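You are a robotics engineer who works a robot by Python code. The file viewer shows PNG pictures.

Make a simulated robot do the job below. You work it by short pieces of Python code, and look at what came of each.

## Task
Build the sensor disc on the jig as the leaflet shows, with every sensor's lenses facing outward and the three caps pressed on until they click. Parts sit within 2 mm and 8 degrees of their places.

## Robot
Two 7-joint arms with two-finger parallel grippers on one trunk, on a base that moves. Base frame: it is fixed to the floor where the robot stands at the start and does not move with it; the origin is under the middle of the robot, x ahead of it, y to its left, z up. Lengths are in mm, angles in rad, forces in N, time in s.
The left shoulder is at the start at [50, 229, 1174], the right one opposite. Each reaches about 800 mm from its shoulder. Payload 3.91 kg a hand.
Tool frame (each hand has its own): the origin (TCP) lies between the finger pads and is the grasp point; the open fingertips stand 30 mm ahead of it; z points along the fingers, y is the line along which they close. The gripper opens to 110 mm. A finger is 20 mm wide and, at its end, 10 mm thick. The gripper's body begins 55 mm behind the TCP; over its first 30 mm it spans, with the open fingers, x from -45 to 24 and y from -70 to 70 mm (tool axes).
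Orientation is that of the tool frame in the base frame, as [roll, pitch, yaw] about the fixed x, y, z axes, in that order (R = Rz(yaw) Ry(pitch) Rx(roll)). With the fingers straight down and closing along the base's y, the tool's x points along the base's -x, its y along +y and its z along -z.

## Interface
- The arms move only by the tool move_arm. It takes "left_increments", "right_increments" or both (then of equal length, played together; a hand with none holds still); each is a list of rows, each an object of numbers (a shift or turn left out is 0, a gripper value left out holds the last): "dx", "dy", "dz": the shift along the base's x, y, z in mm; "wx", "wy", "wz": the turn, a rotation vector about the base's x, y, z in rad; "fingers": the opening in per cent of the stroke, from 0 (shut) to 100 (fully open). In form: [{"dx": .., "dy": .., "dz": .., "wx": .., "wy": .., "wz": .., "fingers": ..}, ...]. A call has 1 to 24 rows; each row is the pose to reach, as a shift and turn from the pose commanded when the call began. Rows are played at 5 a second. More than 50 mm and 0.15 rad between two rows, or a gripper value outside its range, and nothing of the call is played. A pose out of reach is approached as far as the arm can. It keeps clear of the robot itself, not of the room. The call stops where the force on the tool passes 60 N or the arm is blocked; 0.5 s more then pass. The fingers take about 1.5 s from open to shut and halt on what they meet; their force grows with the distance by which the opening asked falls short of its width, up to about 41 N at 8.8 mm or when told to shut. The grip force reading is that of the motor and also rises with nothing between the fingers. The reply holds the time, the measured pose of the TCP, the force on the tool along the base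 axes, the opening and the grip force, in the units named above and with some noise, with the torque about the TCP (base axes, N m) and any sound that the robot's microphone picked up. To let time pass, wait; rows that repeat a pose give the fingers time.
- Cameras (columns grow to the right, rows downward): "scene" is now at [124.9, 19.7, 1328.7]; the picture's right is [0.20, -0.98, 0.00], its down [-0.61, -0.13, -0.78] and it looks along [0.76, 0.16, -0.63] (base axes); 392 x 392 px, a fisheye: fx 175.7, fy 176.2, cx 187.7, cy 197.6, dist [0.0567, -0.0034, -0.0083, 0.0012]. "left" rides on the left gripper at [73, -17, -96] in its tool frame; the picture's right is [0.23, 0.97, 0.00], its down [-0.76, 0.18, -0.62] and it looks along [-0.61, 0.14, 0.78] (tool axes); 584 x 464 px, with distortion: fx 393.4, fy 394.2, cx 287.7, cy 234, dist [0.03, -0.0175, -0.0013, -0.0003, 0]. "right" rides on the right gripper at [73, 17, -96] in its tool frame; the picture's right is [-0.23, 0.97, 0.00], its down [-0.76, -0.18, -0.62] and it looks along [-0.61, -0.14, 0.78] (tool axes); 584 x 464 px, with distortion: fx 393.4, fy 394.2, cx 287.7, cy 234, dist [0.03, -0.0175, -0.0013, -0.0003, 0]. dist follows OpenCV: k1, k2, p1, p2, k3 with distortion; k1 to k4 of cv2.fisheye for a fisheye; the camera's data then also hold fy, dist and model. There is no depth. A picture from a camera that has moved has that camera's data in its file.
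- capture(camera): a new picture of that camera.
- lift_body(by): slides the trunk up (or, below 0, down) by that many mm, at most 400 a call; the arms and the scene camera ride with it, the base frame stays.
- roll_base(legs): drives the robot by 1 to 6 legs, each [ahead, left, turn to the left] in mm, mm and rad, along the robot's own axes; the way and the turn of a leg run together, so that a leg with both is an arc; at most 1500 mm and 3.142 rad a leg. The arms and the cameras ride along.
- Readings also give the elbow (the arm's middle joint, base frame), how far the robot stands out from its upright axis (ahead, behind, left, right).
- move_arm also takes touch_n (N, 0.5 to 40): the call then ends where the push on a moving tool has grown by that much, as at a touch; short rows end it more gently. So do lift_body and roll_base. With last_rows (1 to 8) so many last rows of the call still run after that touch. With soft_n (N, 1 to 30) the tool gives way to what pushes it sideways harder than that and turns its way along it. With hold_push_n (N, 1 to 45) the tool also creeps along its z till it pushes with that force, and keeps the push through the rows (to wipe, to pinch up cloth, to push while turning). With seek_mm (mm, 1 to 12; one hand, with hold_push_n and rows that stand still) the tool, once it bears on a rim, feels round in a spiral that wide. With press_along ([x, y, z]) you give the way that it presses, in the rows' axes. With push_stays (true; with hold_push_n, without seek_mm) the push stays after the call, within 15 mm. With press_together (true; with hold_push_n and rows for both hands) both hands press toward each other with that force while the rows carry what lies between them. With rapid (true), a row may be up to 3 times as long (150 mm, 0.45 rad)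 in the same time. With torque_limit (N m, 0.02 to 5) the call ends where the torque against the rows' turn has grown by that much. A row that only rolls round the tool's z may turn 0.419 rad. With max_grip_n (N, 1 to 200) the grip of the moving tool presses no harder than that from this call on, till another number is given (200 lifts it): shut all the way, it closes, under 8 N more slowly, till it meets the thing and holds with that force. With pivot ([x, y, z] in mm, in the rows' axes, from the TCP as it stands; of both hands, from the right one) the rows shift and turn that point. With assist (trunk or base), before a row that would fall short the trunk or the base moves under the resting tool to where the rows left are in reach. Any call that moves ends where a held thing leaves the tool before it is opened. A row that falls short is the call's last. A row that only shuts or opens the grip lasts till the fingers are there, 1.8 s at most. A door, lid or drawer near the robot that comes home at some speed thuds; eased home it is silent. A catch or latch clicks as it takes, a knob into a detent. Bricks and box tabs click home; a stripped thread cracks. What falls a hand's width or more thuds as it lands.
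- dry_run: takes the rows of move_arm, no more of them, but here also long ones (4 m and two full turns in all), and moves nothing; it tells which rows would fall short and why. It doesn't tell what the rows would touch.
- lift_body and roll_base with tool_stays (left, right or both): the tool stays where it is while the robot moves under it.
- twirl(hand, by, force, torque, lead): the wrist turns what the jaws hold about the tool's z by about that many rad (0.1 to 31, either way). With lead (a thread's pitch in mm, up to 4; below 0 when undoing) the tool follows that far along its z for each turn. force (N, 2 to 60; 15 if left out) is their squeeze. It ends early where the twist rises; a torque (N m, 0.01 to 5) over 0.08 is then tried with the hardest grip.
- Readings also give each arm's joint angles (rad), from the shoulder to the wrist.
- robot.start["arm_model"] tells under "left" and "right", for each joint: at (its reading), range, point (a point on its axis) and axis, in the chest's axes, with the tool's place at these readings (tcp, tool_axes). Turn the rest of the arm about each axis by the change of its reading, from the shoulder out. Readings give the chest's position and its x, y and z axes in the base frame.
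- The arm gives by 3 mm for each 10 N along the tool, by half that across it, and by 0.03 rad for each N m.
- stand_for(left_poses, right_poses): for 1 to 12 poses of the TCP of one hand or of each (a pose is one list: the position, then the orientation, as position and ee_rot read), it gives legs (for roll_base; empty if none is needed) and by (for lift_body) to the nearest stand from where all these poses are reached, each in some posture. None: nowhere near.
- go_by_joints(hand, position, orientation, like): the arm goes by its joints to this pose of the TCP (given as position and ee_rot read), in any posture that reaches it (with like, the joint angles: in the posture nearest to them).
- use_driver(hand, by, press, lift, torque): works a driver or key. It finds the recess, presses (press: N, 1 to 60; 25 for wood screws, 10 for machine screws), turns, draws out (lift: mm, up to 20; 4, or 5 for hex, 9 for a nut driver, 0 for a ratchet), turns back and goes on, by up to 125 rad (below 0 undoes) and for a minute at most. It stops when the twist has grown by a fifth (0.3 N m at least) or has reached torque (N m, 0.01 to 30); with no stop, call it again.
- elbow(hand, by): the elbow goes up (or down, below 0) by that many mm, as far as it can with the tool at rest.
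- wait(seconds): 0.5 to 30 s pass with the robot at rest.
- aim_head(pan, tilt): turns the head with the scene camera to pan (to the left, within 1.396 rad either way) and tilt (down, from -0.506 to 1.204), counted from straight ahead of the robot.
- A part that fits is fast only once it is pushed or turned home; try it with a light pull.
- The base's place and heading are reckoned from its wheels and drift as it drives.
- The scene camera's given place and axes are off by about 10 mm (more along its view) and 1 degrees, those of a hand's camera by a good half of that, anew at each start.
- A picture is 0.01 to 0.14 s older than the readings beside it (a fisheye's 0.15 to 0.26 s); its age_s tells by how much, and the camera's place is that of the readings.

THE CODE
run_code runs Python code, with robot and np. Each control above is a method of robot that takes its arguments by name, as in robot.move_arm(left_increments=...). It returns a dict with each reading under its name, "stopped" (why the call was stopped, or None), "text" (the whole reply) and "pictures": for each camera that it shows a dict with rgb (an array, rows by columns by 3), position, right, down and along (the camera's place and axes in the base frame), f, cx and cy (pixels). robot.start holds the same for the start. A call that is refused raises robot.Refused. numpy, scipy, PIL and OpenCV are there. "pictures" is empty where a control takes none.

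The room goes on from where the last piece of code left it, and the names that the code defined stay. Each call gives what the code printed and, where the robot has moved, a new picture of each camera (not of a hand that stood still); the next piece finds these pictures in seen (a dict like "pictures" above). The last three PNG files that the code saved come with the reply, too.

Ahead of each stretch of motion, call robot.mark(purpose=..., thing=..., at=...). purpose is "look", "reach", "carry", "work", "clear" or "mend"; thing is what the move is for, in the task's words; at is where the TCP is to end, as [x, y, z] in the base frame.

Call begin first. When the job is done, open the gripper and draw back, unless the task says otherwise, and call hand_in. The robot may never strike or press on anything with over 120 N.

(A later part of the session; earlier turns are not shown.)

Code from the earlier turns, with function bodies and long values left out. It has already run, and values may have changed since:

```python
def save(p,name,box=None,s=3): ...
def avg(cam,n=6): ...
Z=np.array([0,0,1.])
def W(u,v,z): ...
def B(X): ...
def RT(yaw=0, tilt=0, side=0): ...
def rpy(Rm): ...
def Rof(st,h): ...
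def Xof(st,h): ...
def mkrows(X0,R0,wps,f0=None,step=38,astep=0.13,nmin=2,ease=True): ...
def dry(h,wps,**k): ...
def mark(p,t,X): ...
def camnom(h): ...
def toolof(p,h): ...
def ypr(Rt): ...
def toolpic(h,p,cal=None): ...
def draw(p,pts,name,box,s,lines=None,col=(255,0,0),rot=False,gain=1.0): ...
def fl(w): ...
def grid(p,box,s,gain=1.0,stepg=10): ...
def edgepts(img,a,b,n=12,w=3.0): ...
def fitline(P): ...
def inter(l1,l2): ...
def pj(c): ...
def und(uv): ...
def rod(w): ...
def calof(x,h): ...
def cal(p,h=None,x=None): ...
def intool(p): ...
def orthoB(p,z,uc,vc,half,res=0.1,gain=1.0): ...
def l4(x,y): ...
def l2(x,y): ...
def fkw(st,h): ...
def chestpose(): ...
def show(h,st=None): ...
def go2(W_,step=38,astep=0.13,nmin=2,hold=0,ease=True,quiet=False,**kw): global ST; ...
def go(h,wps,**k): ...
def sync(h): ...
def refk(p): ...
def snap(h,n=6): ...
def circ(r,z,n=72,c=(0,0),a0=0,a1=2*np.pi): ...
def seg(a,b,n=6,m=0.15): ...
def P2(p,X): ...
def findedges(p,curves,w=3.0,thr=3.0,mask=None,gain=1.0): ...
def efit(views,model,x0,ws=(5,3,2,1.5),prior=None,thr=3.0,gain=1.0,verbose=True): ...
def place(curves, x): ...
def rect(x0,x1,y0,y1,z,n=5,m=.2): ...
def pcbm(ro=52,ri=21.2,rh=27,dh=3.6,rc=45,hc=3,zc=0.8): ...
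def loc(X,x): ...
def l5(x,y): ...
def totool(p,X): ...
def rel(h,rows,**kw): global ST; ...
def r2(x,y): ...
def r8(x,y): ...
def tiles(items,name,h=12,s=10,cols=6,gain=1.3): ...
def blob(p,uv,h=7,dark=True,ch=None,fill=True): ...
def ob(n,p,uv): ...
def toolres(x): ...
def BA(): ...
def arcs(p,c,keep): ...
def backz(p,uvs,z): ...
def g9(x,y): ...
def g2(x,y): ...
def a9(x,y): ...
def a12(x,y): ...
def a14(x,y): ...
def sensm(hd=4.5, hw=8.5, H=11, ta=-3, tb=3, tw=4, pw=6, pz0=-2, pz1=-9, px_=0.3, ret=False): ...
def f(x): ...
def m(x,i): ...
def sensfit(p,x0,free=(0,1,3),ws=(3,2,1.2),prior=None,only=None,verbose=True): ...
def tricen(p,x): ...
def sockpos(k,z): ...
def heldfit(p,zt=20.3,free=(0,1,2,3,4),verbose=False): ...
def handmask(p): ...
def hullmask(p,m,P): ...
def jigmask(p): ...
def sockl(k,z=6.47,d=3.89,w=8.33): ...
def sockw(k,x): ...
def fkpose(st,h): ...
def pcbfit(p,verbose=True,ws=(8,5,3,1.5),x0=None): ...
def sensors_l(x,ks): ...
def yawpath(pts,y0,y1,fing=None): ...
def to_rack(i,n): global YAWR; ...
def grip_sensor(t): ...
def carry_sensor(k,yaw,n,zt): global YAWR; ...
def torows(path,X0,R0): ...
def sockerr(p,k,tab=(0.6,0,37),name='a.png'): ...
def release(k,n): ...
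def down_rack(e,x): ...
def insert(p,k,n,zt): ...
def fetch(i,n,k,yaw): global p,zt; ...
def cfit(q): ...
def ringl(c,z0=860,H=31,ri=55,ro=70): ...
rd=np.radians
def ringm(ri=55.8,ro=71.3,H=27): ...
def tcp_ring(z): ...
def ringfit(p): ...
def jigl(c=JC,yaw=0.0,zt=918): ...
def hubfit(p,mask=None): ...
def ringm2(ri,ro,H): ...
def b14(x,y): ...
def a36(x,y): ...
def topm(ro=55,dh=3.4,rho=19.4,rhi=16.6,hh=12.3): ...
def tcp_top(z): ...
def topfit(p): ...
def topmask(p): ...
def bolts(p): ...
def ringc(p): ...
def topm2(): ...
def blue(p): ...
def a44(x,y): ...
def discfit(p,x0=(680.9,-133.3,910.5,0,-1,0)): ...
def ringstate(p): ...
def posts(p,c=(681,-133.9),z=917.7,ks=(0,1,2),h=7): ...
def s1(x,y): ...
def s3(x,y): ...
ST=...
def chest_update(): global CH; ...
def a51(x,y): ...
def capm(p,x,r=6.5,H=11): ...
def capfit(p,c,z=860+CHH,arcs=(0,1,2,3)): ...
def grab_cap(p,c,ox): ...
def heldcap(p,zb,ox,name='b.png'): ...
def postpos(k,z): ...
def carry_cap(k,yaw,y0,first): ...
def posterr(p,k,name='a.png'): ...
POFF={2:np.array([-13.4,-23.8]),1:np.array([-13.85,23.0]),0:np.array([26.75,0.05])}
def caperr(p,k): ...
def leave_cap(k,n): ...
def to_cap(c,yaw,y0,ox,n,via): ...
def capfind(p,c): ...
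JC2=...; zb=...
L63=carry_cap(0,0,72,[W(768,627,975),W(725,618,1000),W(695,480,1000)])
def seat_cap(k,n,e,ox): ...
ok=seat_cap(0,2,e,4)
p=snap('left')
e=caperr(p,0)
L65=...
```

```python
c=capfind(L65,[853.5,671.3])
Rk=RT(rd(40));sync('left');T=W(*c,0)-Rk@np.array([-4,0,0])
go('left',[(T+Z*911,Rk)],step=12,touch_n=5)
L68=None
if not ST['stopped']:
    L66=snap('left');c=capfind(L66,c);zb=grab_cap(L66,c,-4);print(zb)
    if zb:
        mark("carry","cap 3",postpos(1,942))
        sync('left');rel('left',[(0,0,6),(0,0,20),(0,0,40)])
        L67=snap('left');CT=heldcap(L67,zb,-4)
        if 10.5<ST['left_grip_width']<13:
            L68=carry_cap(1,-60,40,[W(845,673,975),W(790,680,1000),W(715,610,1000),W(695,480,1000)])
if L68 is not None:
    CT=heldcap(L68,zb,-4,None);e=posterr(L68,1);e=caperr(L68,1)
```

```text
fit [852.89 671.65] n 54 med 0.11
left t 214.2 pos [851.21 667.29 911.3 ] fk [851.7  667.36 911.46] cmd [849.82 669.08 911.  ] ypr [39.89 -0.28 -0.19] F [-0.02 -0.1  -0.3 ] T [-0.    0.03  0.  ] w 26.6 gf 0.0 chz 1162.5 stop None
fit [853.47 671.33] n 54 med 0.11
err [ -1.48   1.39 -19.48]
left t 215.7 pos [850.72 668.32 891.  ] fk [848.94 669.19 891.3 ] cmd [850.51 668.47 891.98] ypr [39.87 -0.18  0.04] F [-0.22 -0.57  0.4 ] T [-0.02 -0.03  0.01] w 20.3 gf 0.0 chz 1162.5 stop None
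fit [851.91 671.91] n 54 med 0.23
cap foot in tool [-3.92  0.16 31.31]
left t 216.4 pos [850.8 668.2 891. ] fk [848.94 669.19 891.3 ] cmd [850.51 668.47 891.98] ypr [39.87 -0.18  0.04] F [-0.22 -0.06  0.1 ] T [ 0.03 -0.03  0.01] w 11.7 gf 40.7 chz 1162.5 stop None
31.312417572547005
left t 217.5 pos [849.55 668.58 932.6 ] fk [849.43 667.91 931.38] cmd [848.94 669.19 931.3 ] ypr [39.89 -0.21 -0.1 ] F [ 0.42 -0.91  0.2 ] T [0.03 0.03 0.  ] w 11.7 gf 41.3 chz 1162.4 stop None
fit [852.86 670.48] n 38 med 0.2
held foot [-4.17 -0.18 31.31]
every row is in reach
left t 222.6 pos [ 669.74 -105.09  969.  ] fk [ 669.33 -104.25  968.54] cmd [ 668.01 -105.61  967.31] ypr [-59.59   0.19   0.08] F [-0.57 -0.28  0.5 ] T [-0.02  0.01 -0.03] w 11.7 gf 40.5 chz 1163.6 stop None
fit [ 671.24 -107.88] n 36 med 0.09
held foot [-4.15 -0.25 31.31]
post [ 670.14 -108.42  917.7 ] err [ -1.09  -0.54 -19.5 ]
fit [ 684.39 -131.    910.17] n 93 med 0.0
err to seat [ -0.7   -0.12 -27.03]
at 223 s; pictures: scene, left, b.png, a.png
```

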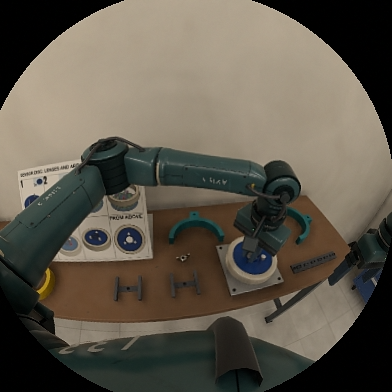

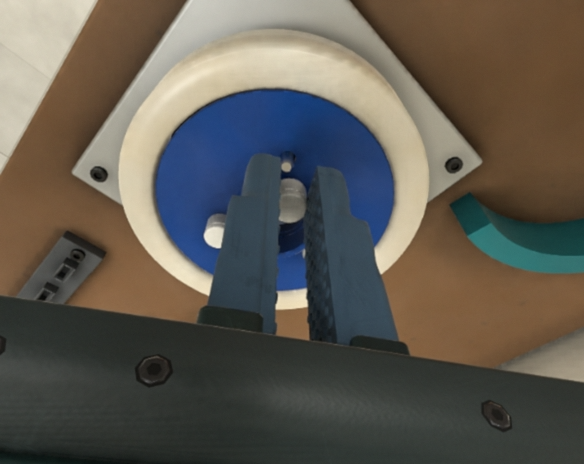

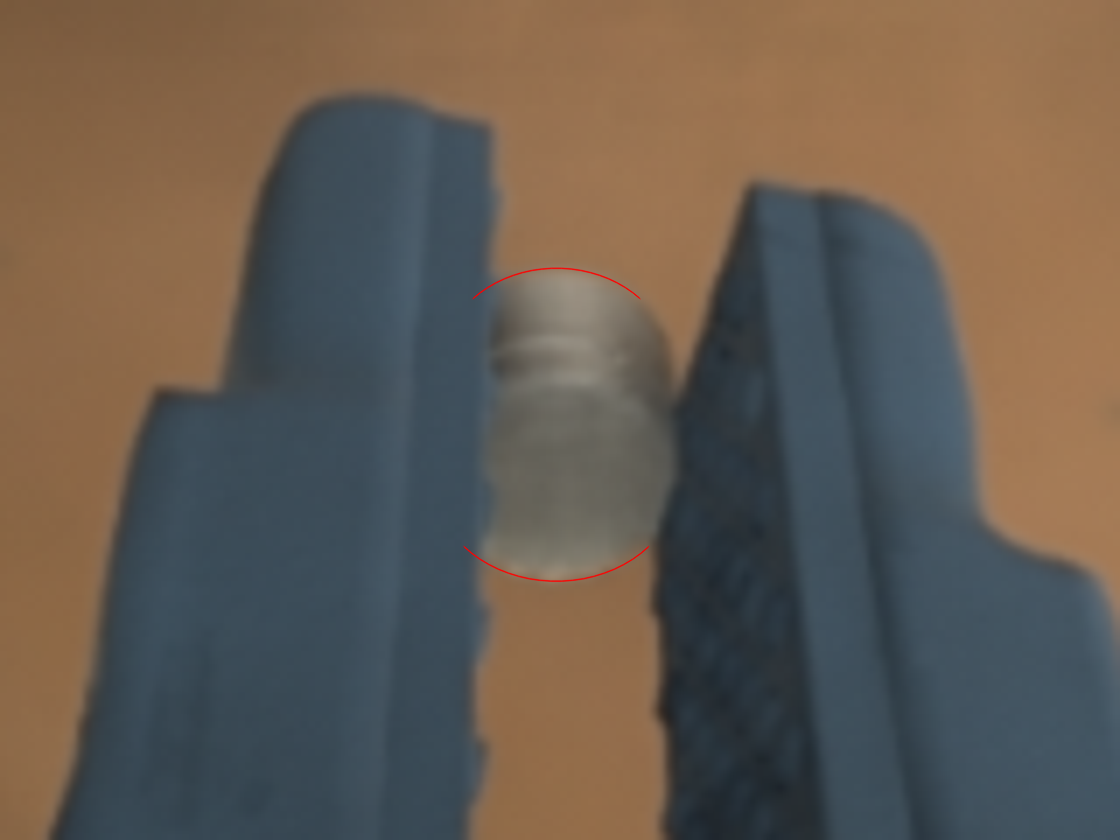

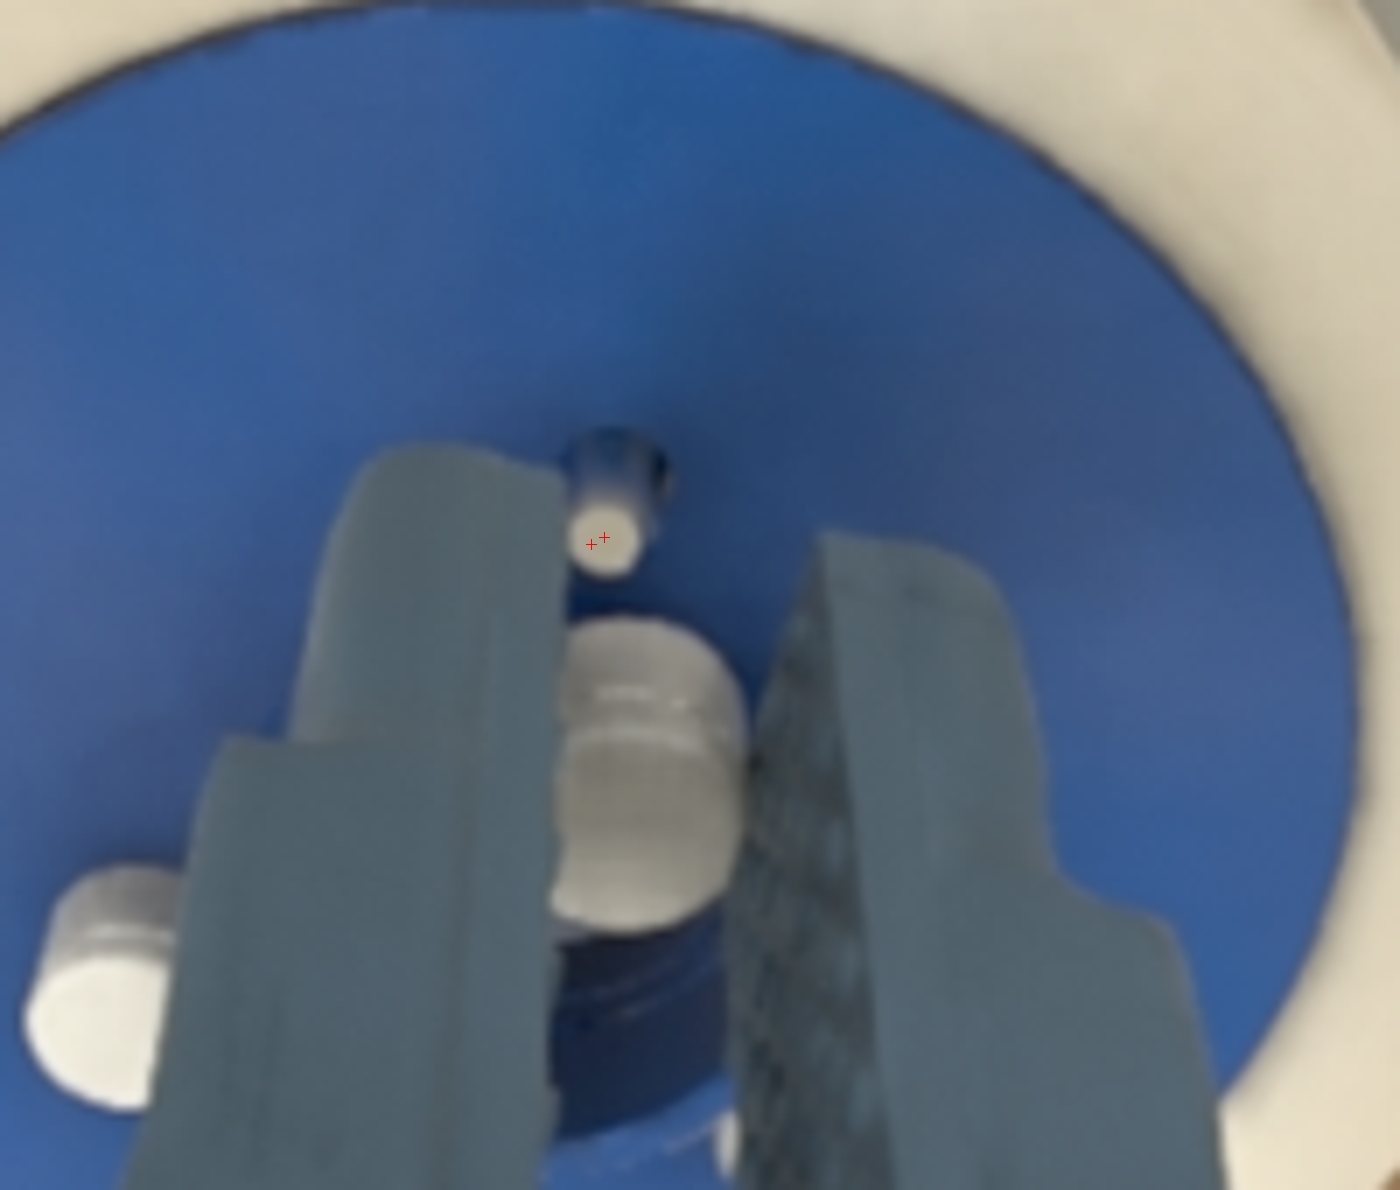

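```python
POFF[1]=np.array([-14.25,22.65]);CT[1]=-.1
e=caperr(L68,1)
ok=seat_cap(1,3,e,-4);print(ok)
```

```text
fit [ 684.39 -131.    910.17] n 93 med 0.0
err to seat [ -1.23  -0.54 -27.03]
left t 224.0 pos [ 668.43 -105.01  951.4 ] fk [ 668.44 -105.44  951.56] cmd [ 668.32 -104.74  952.3 ] ypr [-59.66   0.17   0.04] F [-0.24 -0.15  0.3 ] T [-0.03 -0.   -0.01] w 11.7 gf 41.2 chz 1163.6 stop None
fit [ 683.61 -131.28  910.04] n 94 med 0.01
err to seat [ -1.06   0.35 -10.2 ]
left t 226.9 pos [ 667.68 -105.16  944.2 ] fk [ 667.26 -105.74  944.58] cmd [ 667.26 -105.74  944.58] ypr [-59.59   0.13  -0.01] F [-0.03  0.31  0.5 ] T [0.04 0.01 0.02] w 11.7 gf 41.3 chz 1163.5 stop stopped in row 12 (left hand): the force on the tool changed by as much as was asked; the commanded pose now lies on the row's line, as far along as the tool got
    ["stopped in row 12 (left hand): the force on the tool changed by as much as was asked; the commanded pose now lies on the row's line, as far along as the tool got"]
fit [ 683.76 -131.83  910.5 ] n 92 med 0.02
err to seat [ 0.27  0.13 -2.75]
fit [ 669.14 -109.39] n 37 med 0.08
held foot [-4.17 -0.23 31.31]
left t 228.8 pos [ 666.85 -104.26  943.6 ] fk [ 667.36 -105.67  942.43] cmd [ 667.26 -105.74  933.33] ypr [-59.62  -0.1   -0.04] F [ 1.17  3.53 21.6 ] T [ 0.02 -0.09  0.05] w 11.7 gf 41.6 chz 1164.0 stop None
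    ['heard: snap']
fit [ 683.85 -132.33  909.5 ] n 92 med 0.01
err to seat [ 0.22 -0.32 -1.63]
fit [ 669.27 -109.42] n 36 med 0.1
held foot [-4.15 -0.23 31.31]
True
at 229 s; pictures: scene, left, a.png
```

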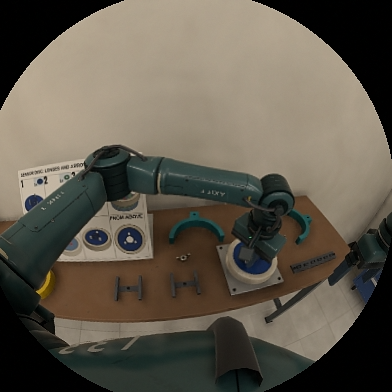

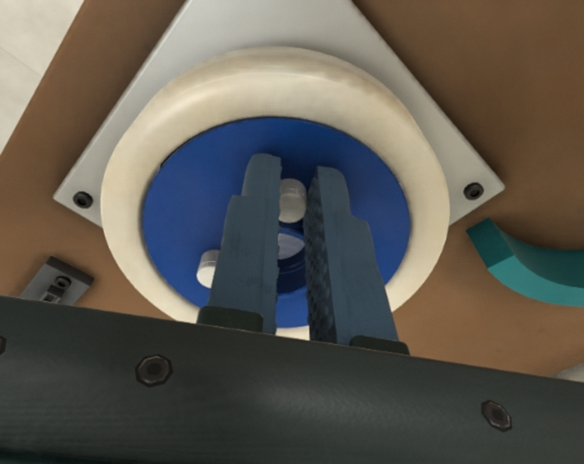

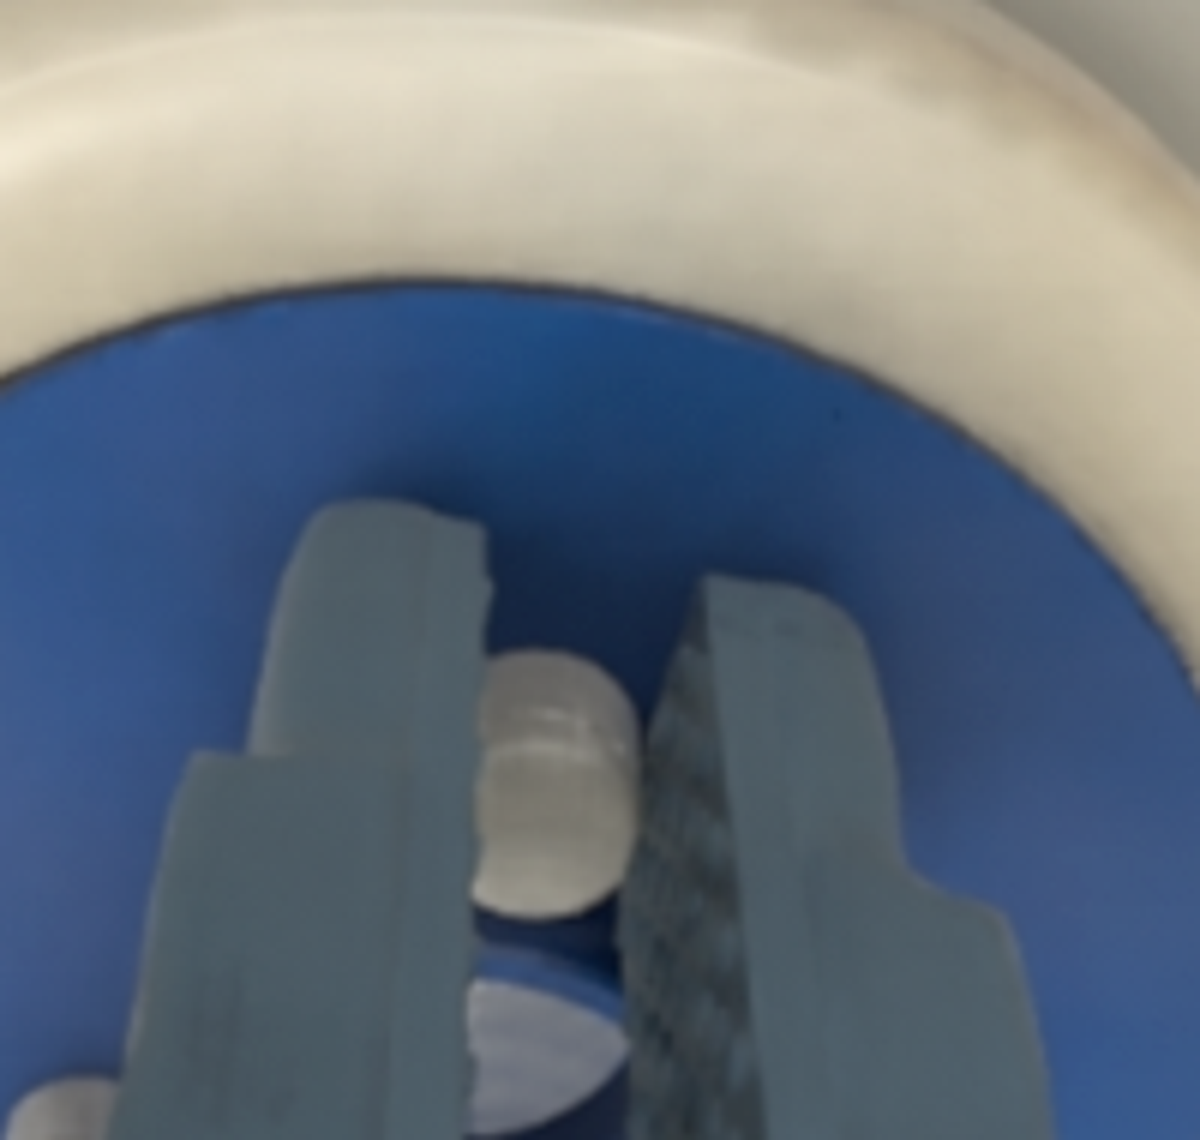

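```python
rel('left',[(0,0,z) for z in (4,8,10,11,11.3,11.3,11.3)])
p=snap('left');e=caperr(p,1)
if e[2]>-2.2:
    leave_cap(1,3)
    sync('left');mark("clear","sensor disc",W(640,-95,1010))
    go('left',[(W(655,-100,995),RT(rd(-45)),110),(W(640,-95,1010),RT(rd(-30)),110)],step=15,hold=2)
    L70=snap('left',10);x70=discfit(L70,(*JC2,910.2,0,0,0))
    draw(L70,None,'a.png',(80,0,440,320),4.4)
```

```text
left t 230.3 pos [ 667.32 -104.46  944.1 ] fk [ 667.65 -104.82  944.03] cmd [ 667.26 -105.74  944.63] ypr [-59.54   0.19  -0.05] F [ 0.   0.  -2.1] T [-0.02  0.02 -0.07] w 11.7 gf 41.7 chz 1163.6 stop None
fit [ 684.07 -131.42  910.89] n 94 med 0.11
err to seat [ 0.23 -0.39 -1.82]
left t 232.0 pos [ 667.52 -105.43  976.1 ] fk [ 666.07 -105.07  976.08] cmd [ 667.26 -105.74  976.63] ypr [-59.77   0.2   -0.08] F [ 0.37 -0.18  0.3 ] T [-0.01  0.02 -0.03] w 19.5 gf 0.1 chz 1163.6 stop None
left t 233.5 pos [ 640.23  -95.83 1009.2 ] fk [ 640.5   -94.97 1009.6 ] cmd [ 640.  -95. 1010.] ypr [-29.97  -0.03  -0.09] F [ 0.7  -0.56 -0.1 ] T [-0.03 -0.05 -0.03] w 109.8 gf 0.1 chz 1163.6 stop None
fit [ 683.31 -131.79  910.47   -0.      0.12    0.06] n 164 med 0.01
at 234 s; pictures: scene, left, a.png
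```

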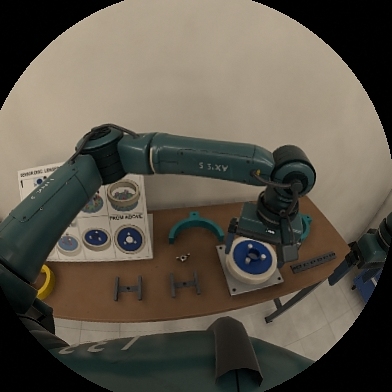

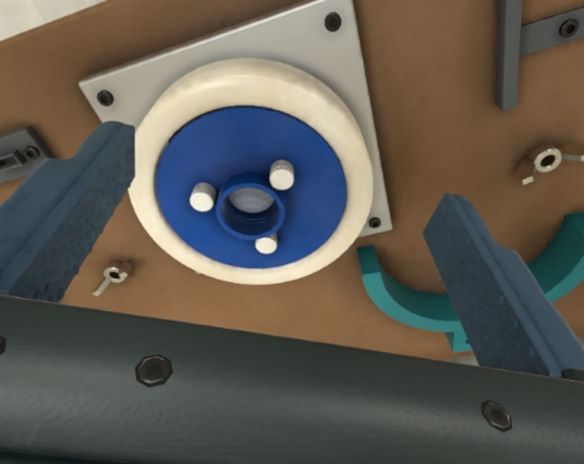

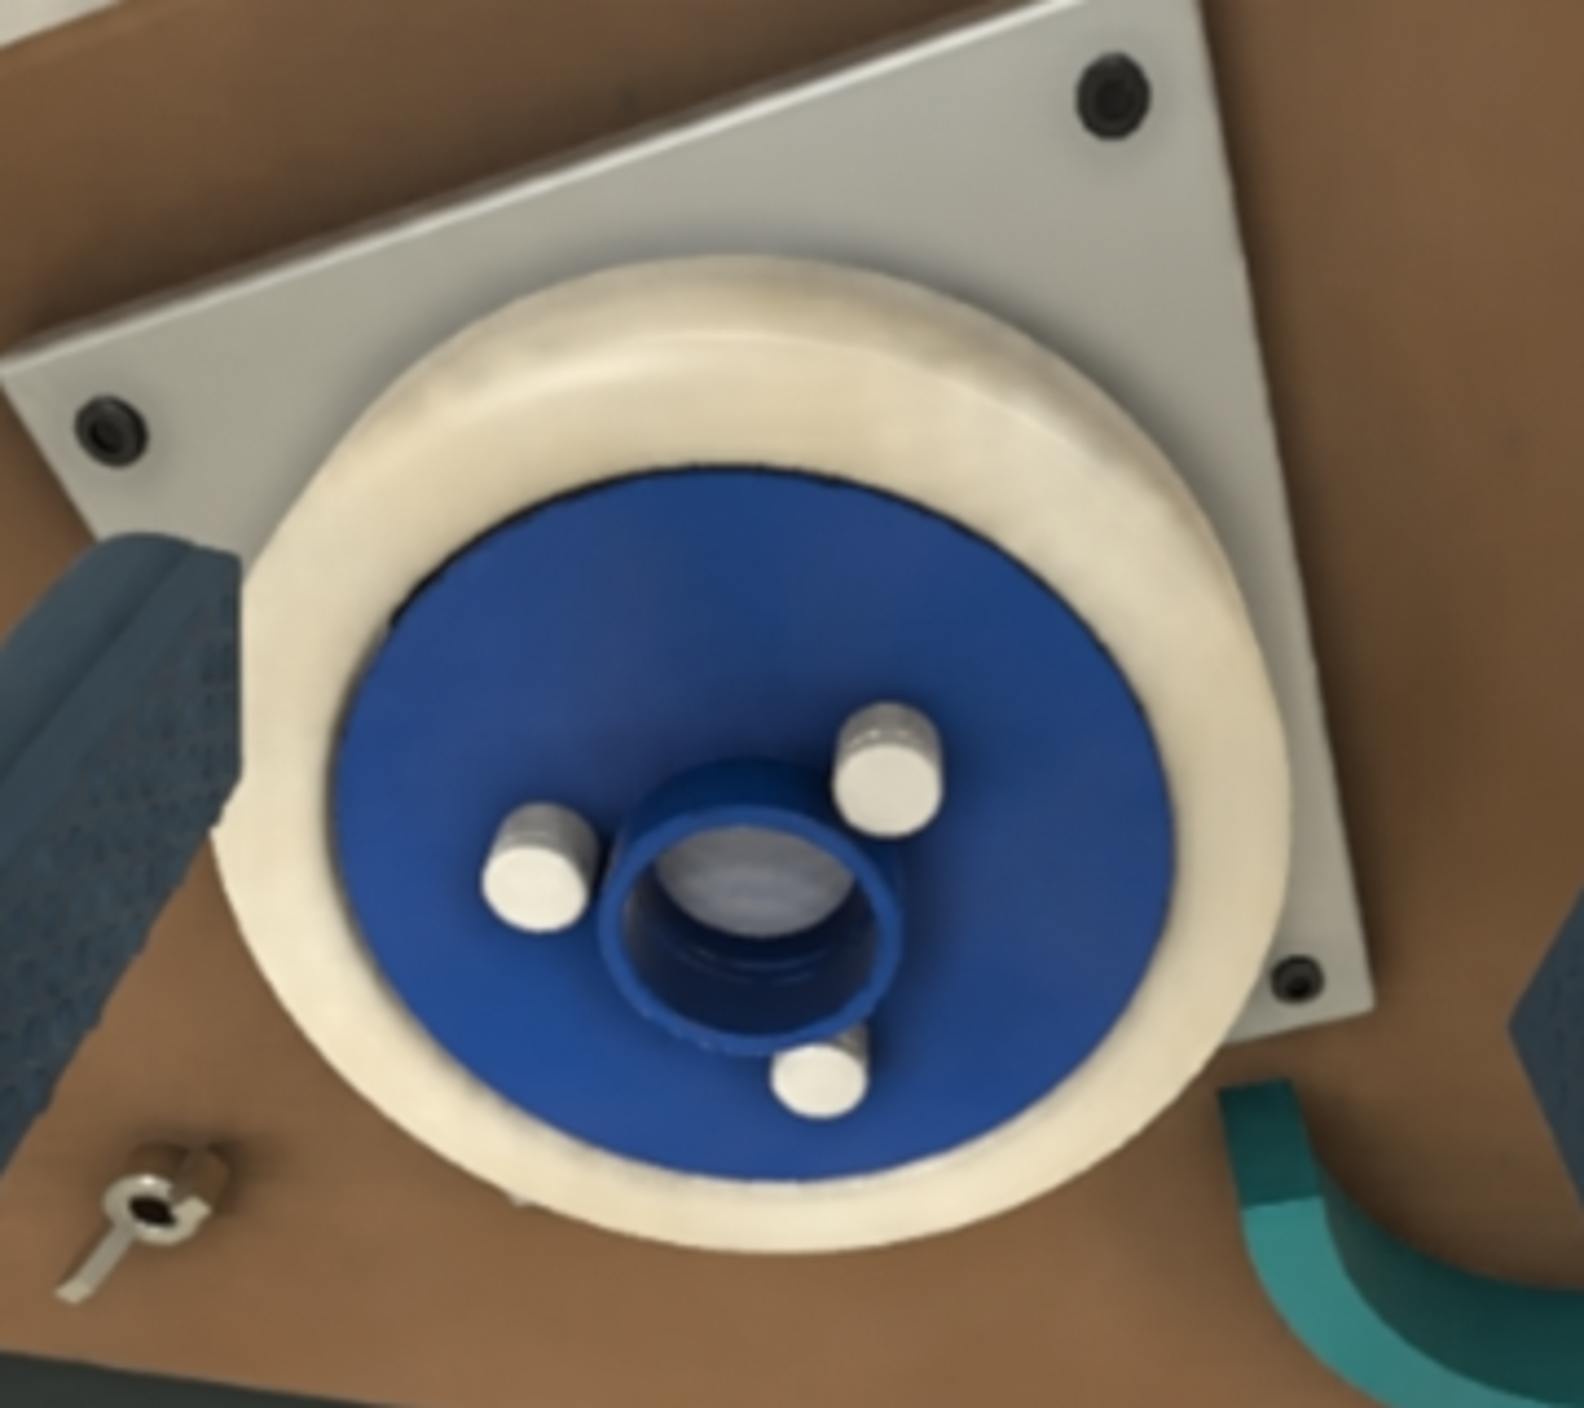

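```python
from PIL import Image
ps = robot.capture(camera="scene")["pictures"]["scene"]
pl = robot.capture(camera="left")["pictures"]["left"]
Image.fromarray(np.asarray(ps["rgb"]).astype(np.uint8)).resize((980,980), Image.LANCZOS).save("final_scene.png")
Image.fromarray(np.asarray(pl["rgb"]).astype(np.uint8)).resize((1168,928), Image.LANCZOS).save("final_left.png")
print("ok")
```

```text
ok
at 234 s; pictures: final_scene.png, final_left.png
```

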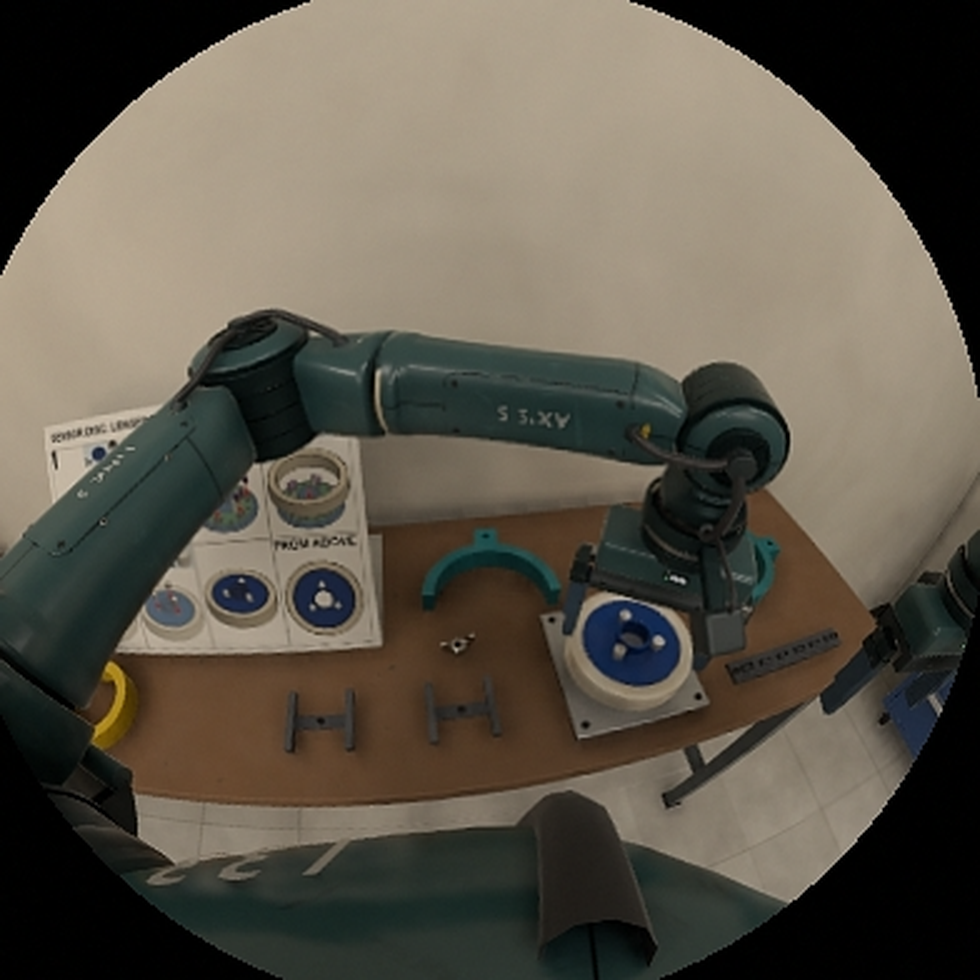

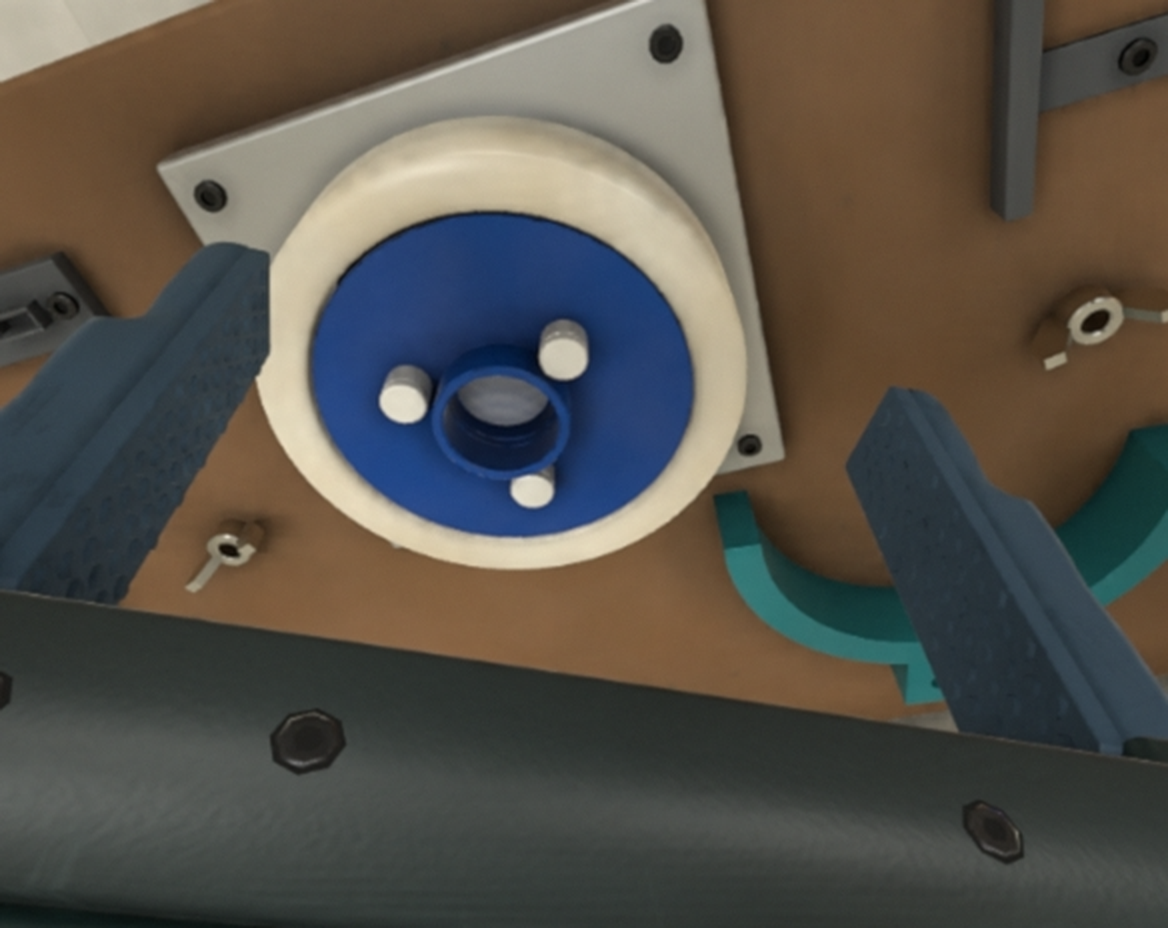

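```python
X = W(600,-20,1070)
print("target", X)
mark("clear","sensor disc",X)
sync('left')
r = go('left',[(X,RT(rd(-30)))])
try:
    print(r["text"])
except Exception as e:
    print(type(r), e)
```

```text
target [ 590.61  107.58 1070.  ]
left t 234.7 pos [ 600.98  -18.25 1071.2 ] fk [ 600.52  -18.58 1071.18] cmd [ 600.  -20. 1070.] ypr [-29.95  -0.24  -0.02] F [-0.06 -0.29 -0.1 ] T [ 0.02  0.01 -0.02] w 109.8 gf 0.0 chz 1163.6 stop None
t: 234.7
left_position: [591.2, 109.5, 1071.2]
left_ee_rot: [-3.14, 0.004, 2.832]
left_contact_force: [0.0, -0.3, -0.1]
left_torque: [0.02, 0.01, -0.02]
left_grip_width: 109.8
left_grip_force: 0.0
left_joint angles: [1.749, 0.18, -1.393, 2.005, -1.326, 1.684, -1.466]
left_elbow: [695.0, 389.1, 1219.9]
right_position: [557.7, -175.1, 1031.2]
right_ee_rot: [-3.138, -0.002, 3.022]
right_contact_force: [0.2, 0.8, -0.1]
right_torque: [0.02, 0.01, -0.03]
right_grip_width: 100.3
right_grip_force: 0.1
right_joint angles: [1.667, 1.473, -1.435, 2.384, -1.395, 1.726, -2.229]
right_elbow: [336.2, -370.1, 1172.4]
left joints allow a turn about the tool's z of: [1.571, -5.236]
trunk travel left (down, up): [-384.0, 119.0]
robot x, y, heading: [307.9, 174.5, -0.13]
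stands out: [415.0, 295.0, 325.0, 598.0]
chest position: [307.6, 171.7, 1163.6]
chest axes: [[0.9914, -0.1305, 0.0], [0.1305, 0.9914, -0.0001], [0.0, 0.0001, 1.0]]
head pan, tilt: [0.202, 0.675]
at 235 s; pictures: scene, left
```

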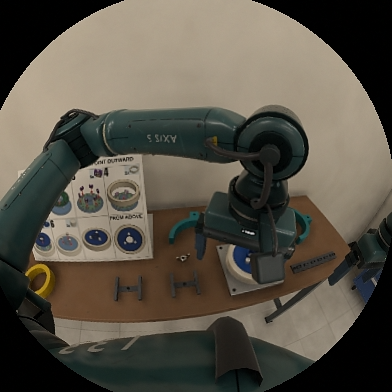

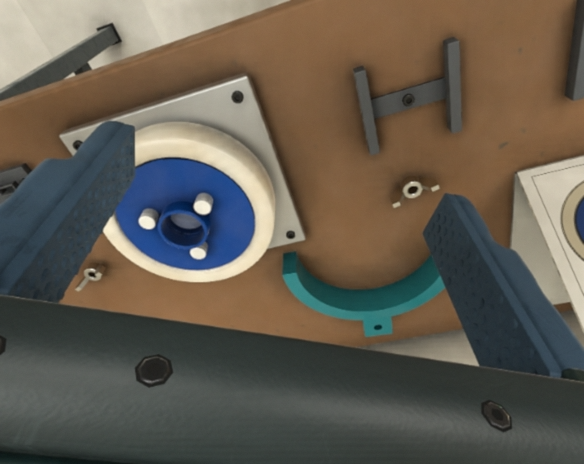

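Request:
hand_in()

```text
Handed in.
```

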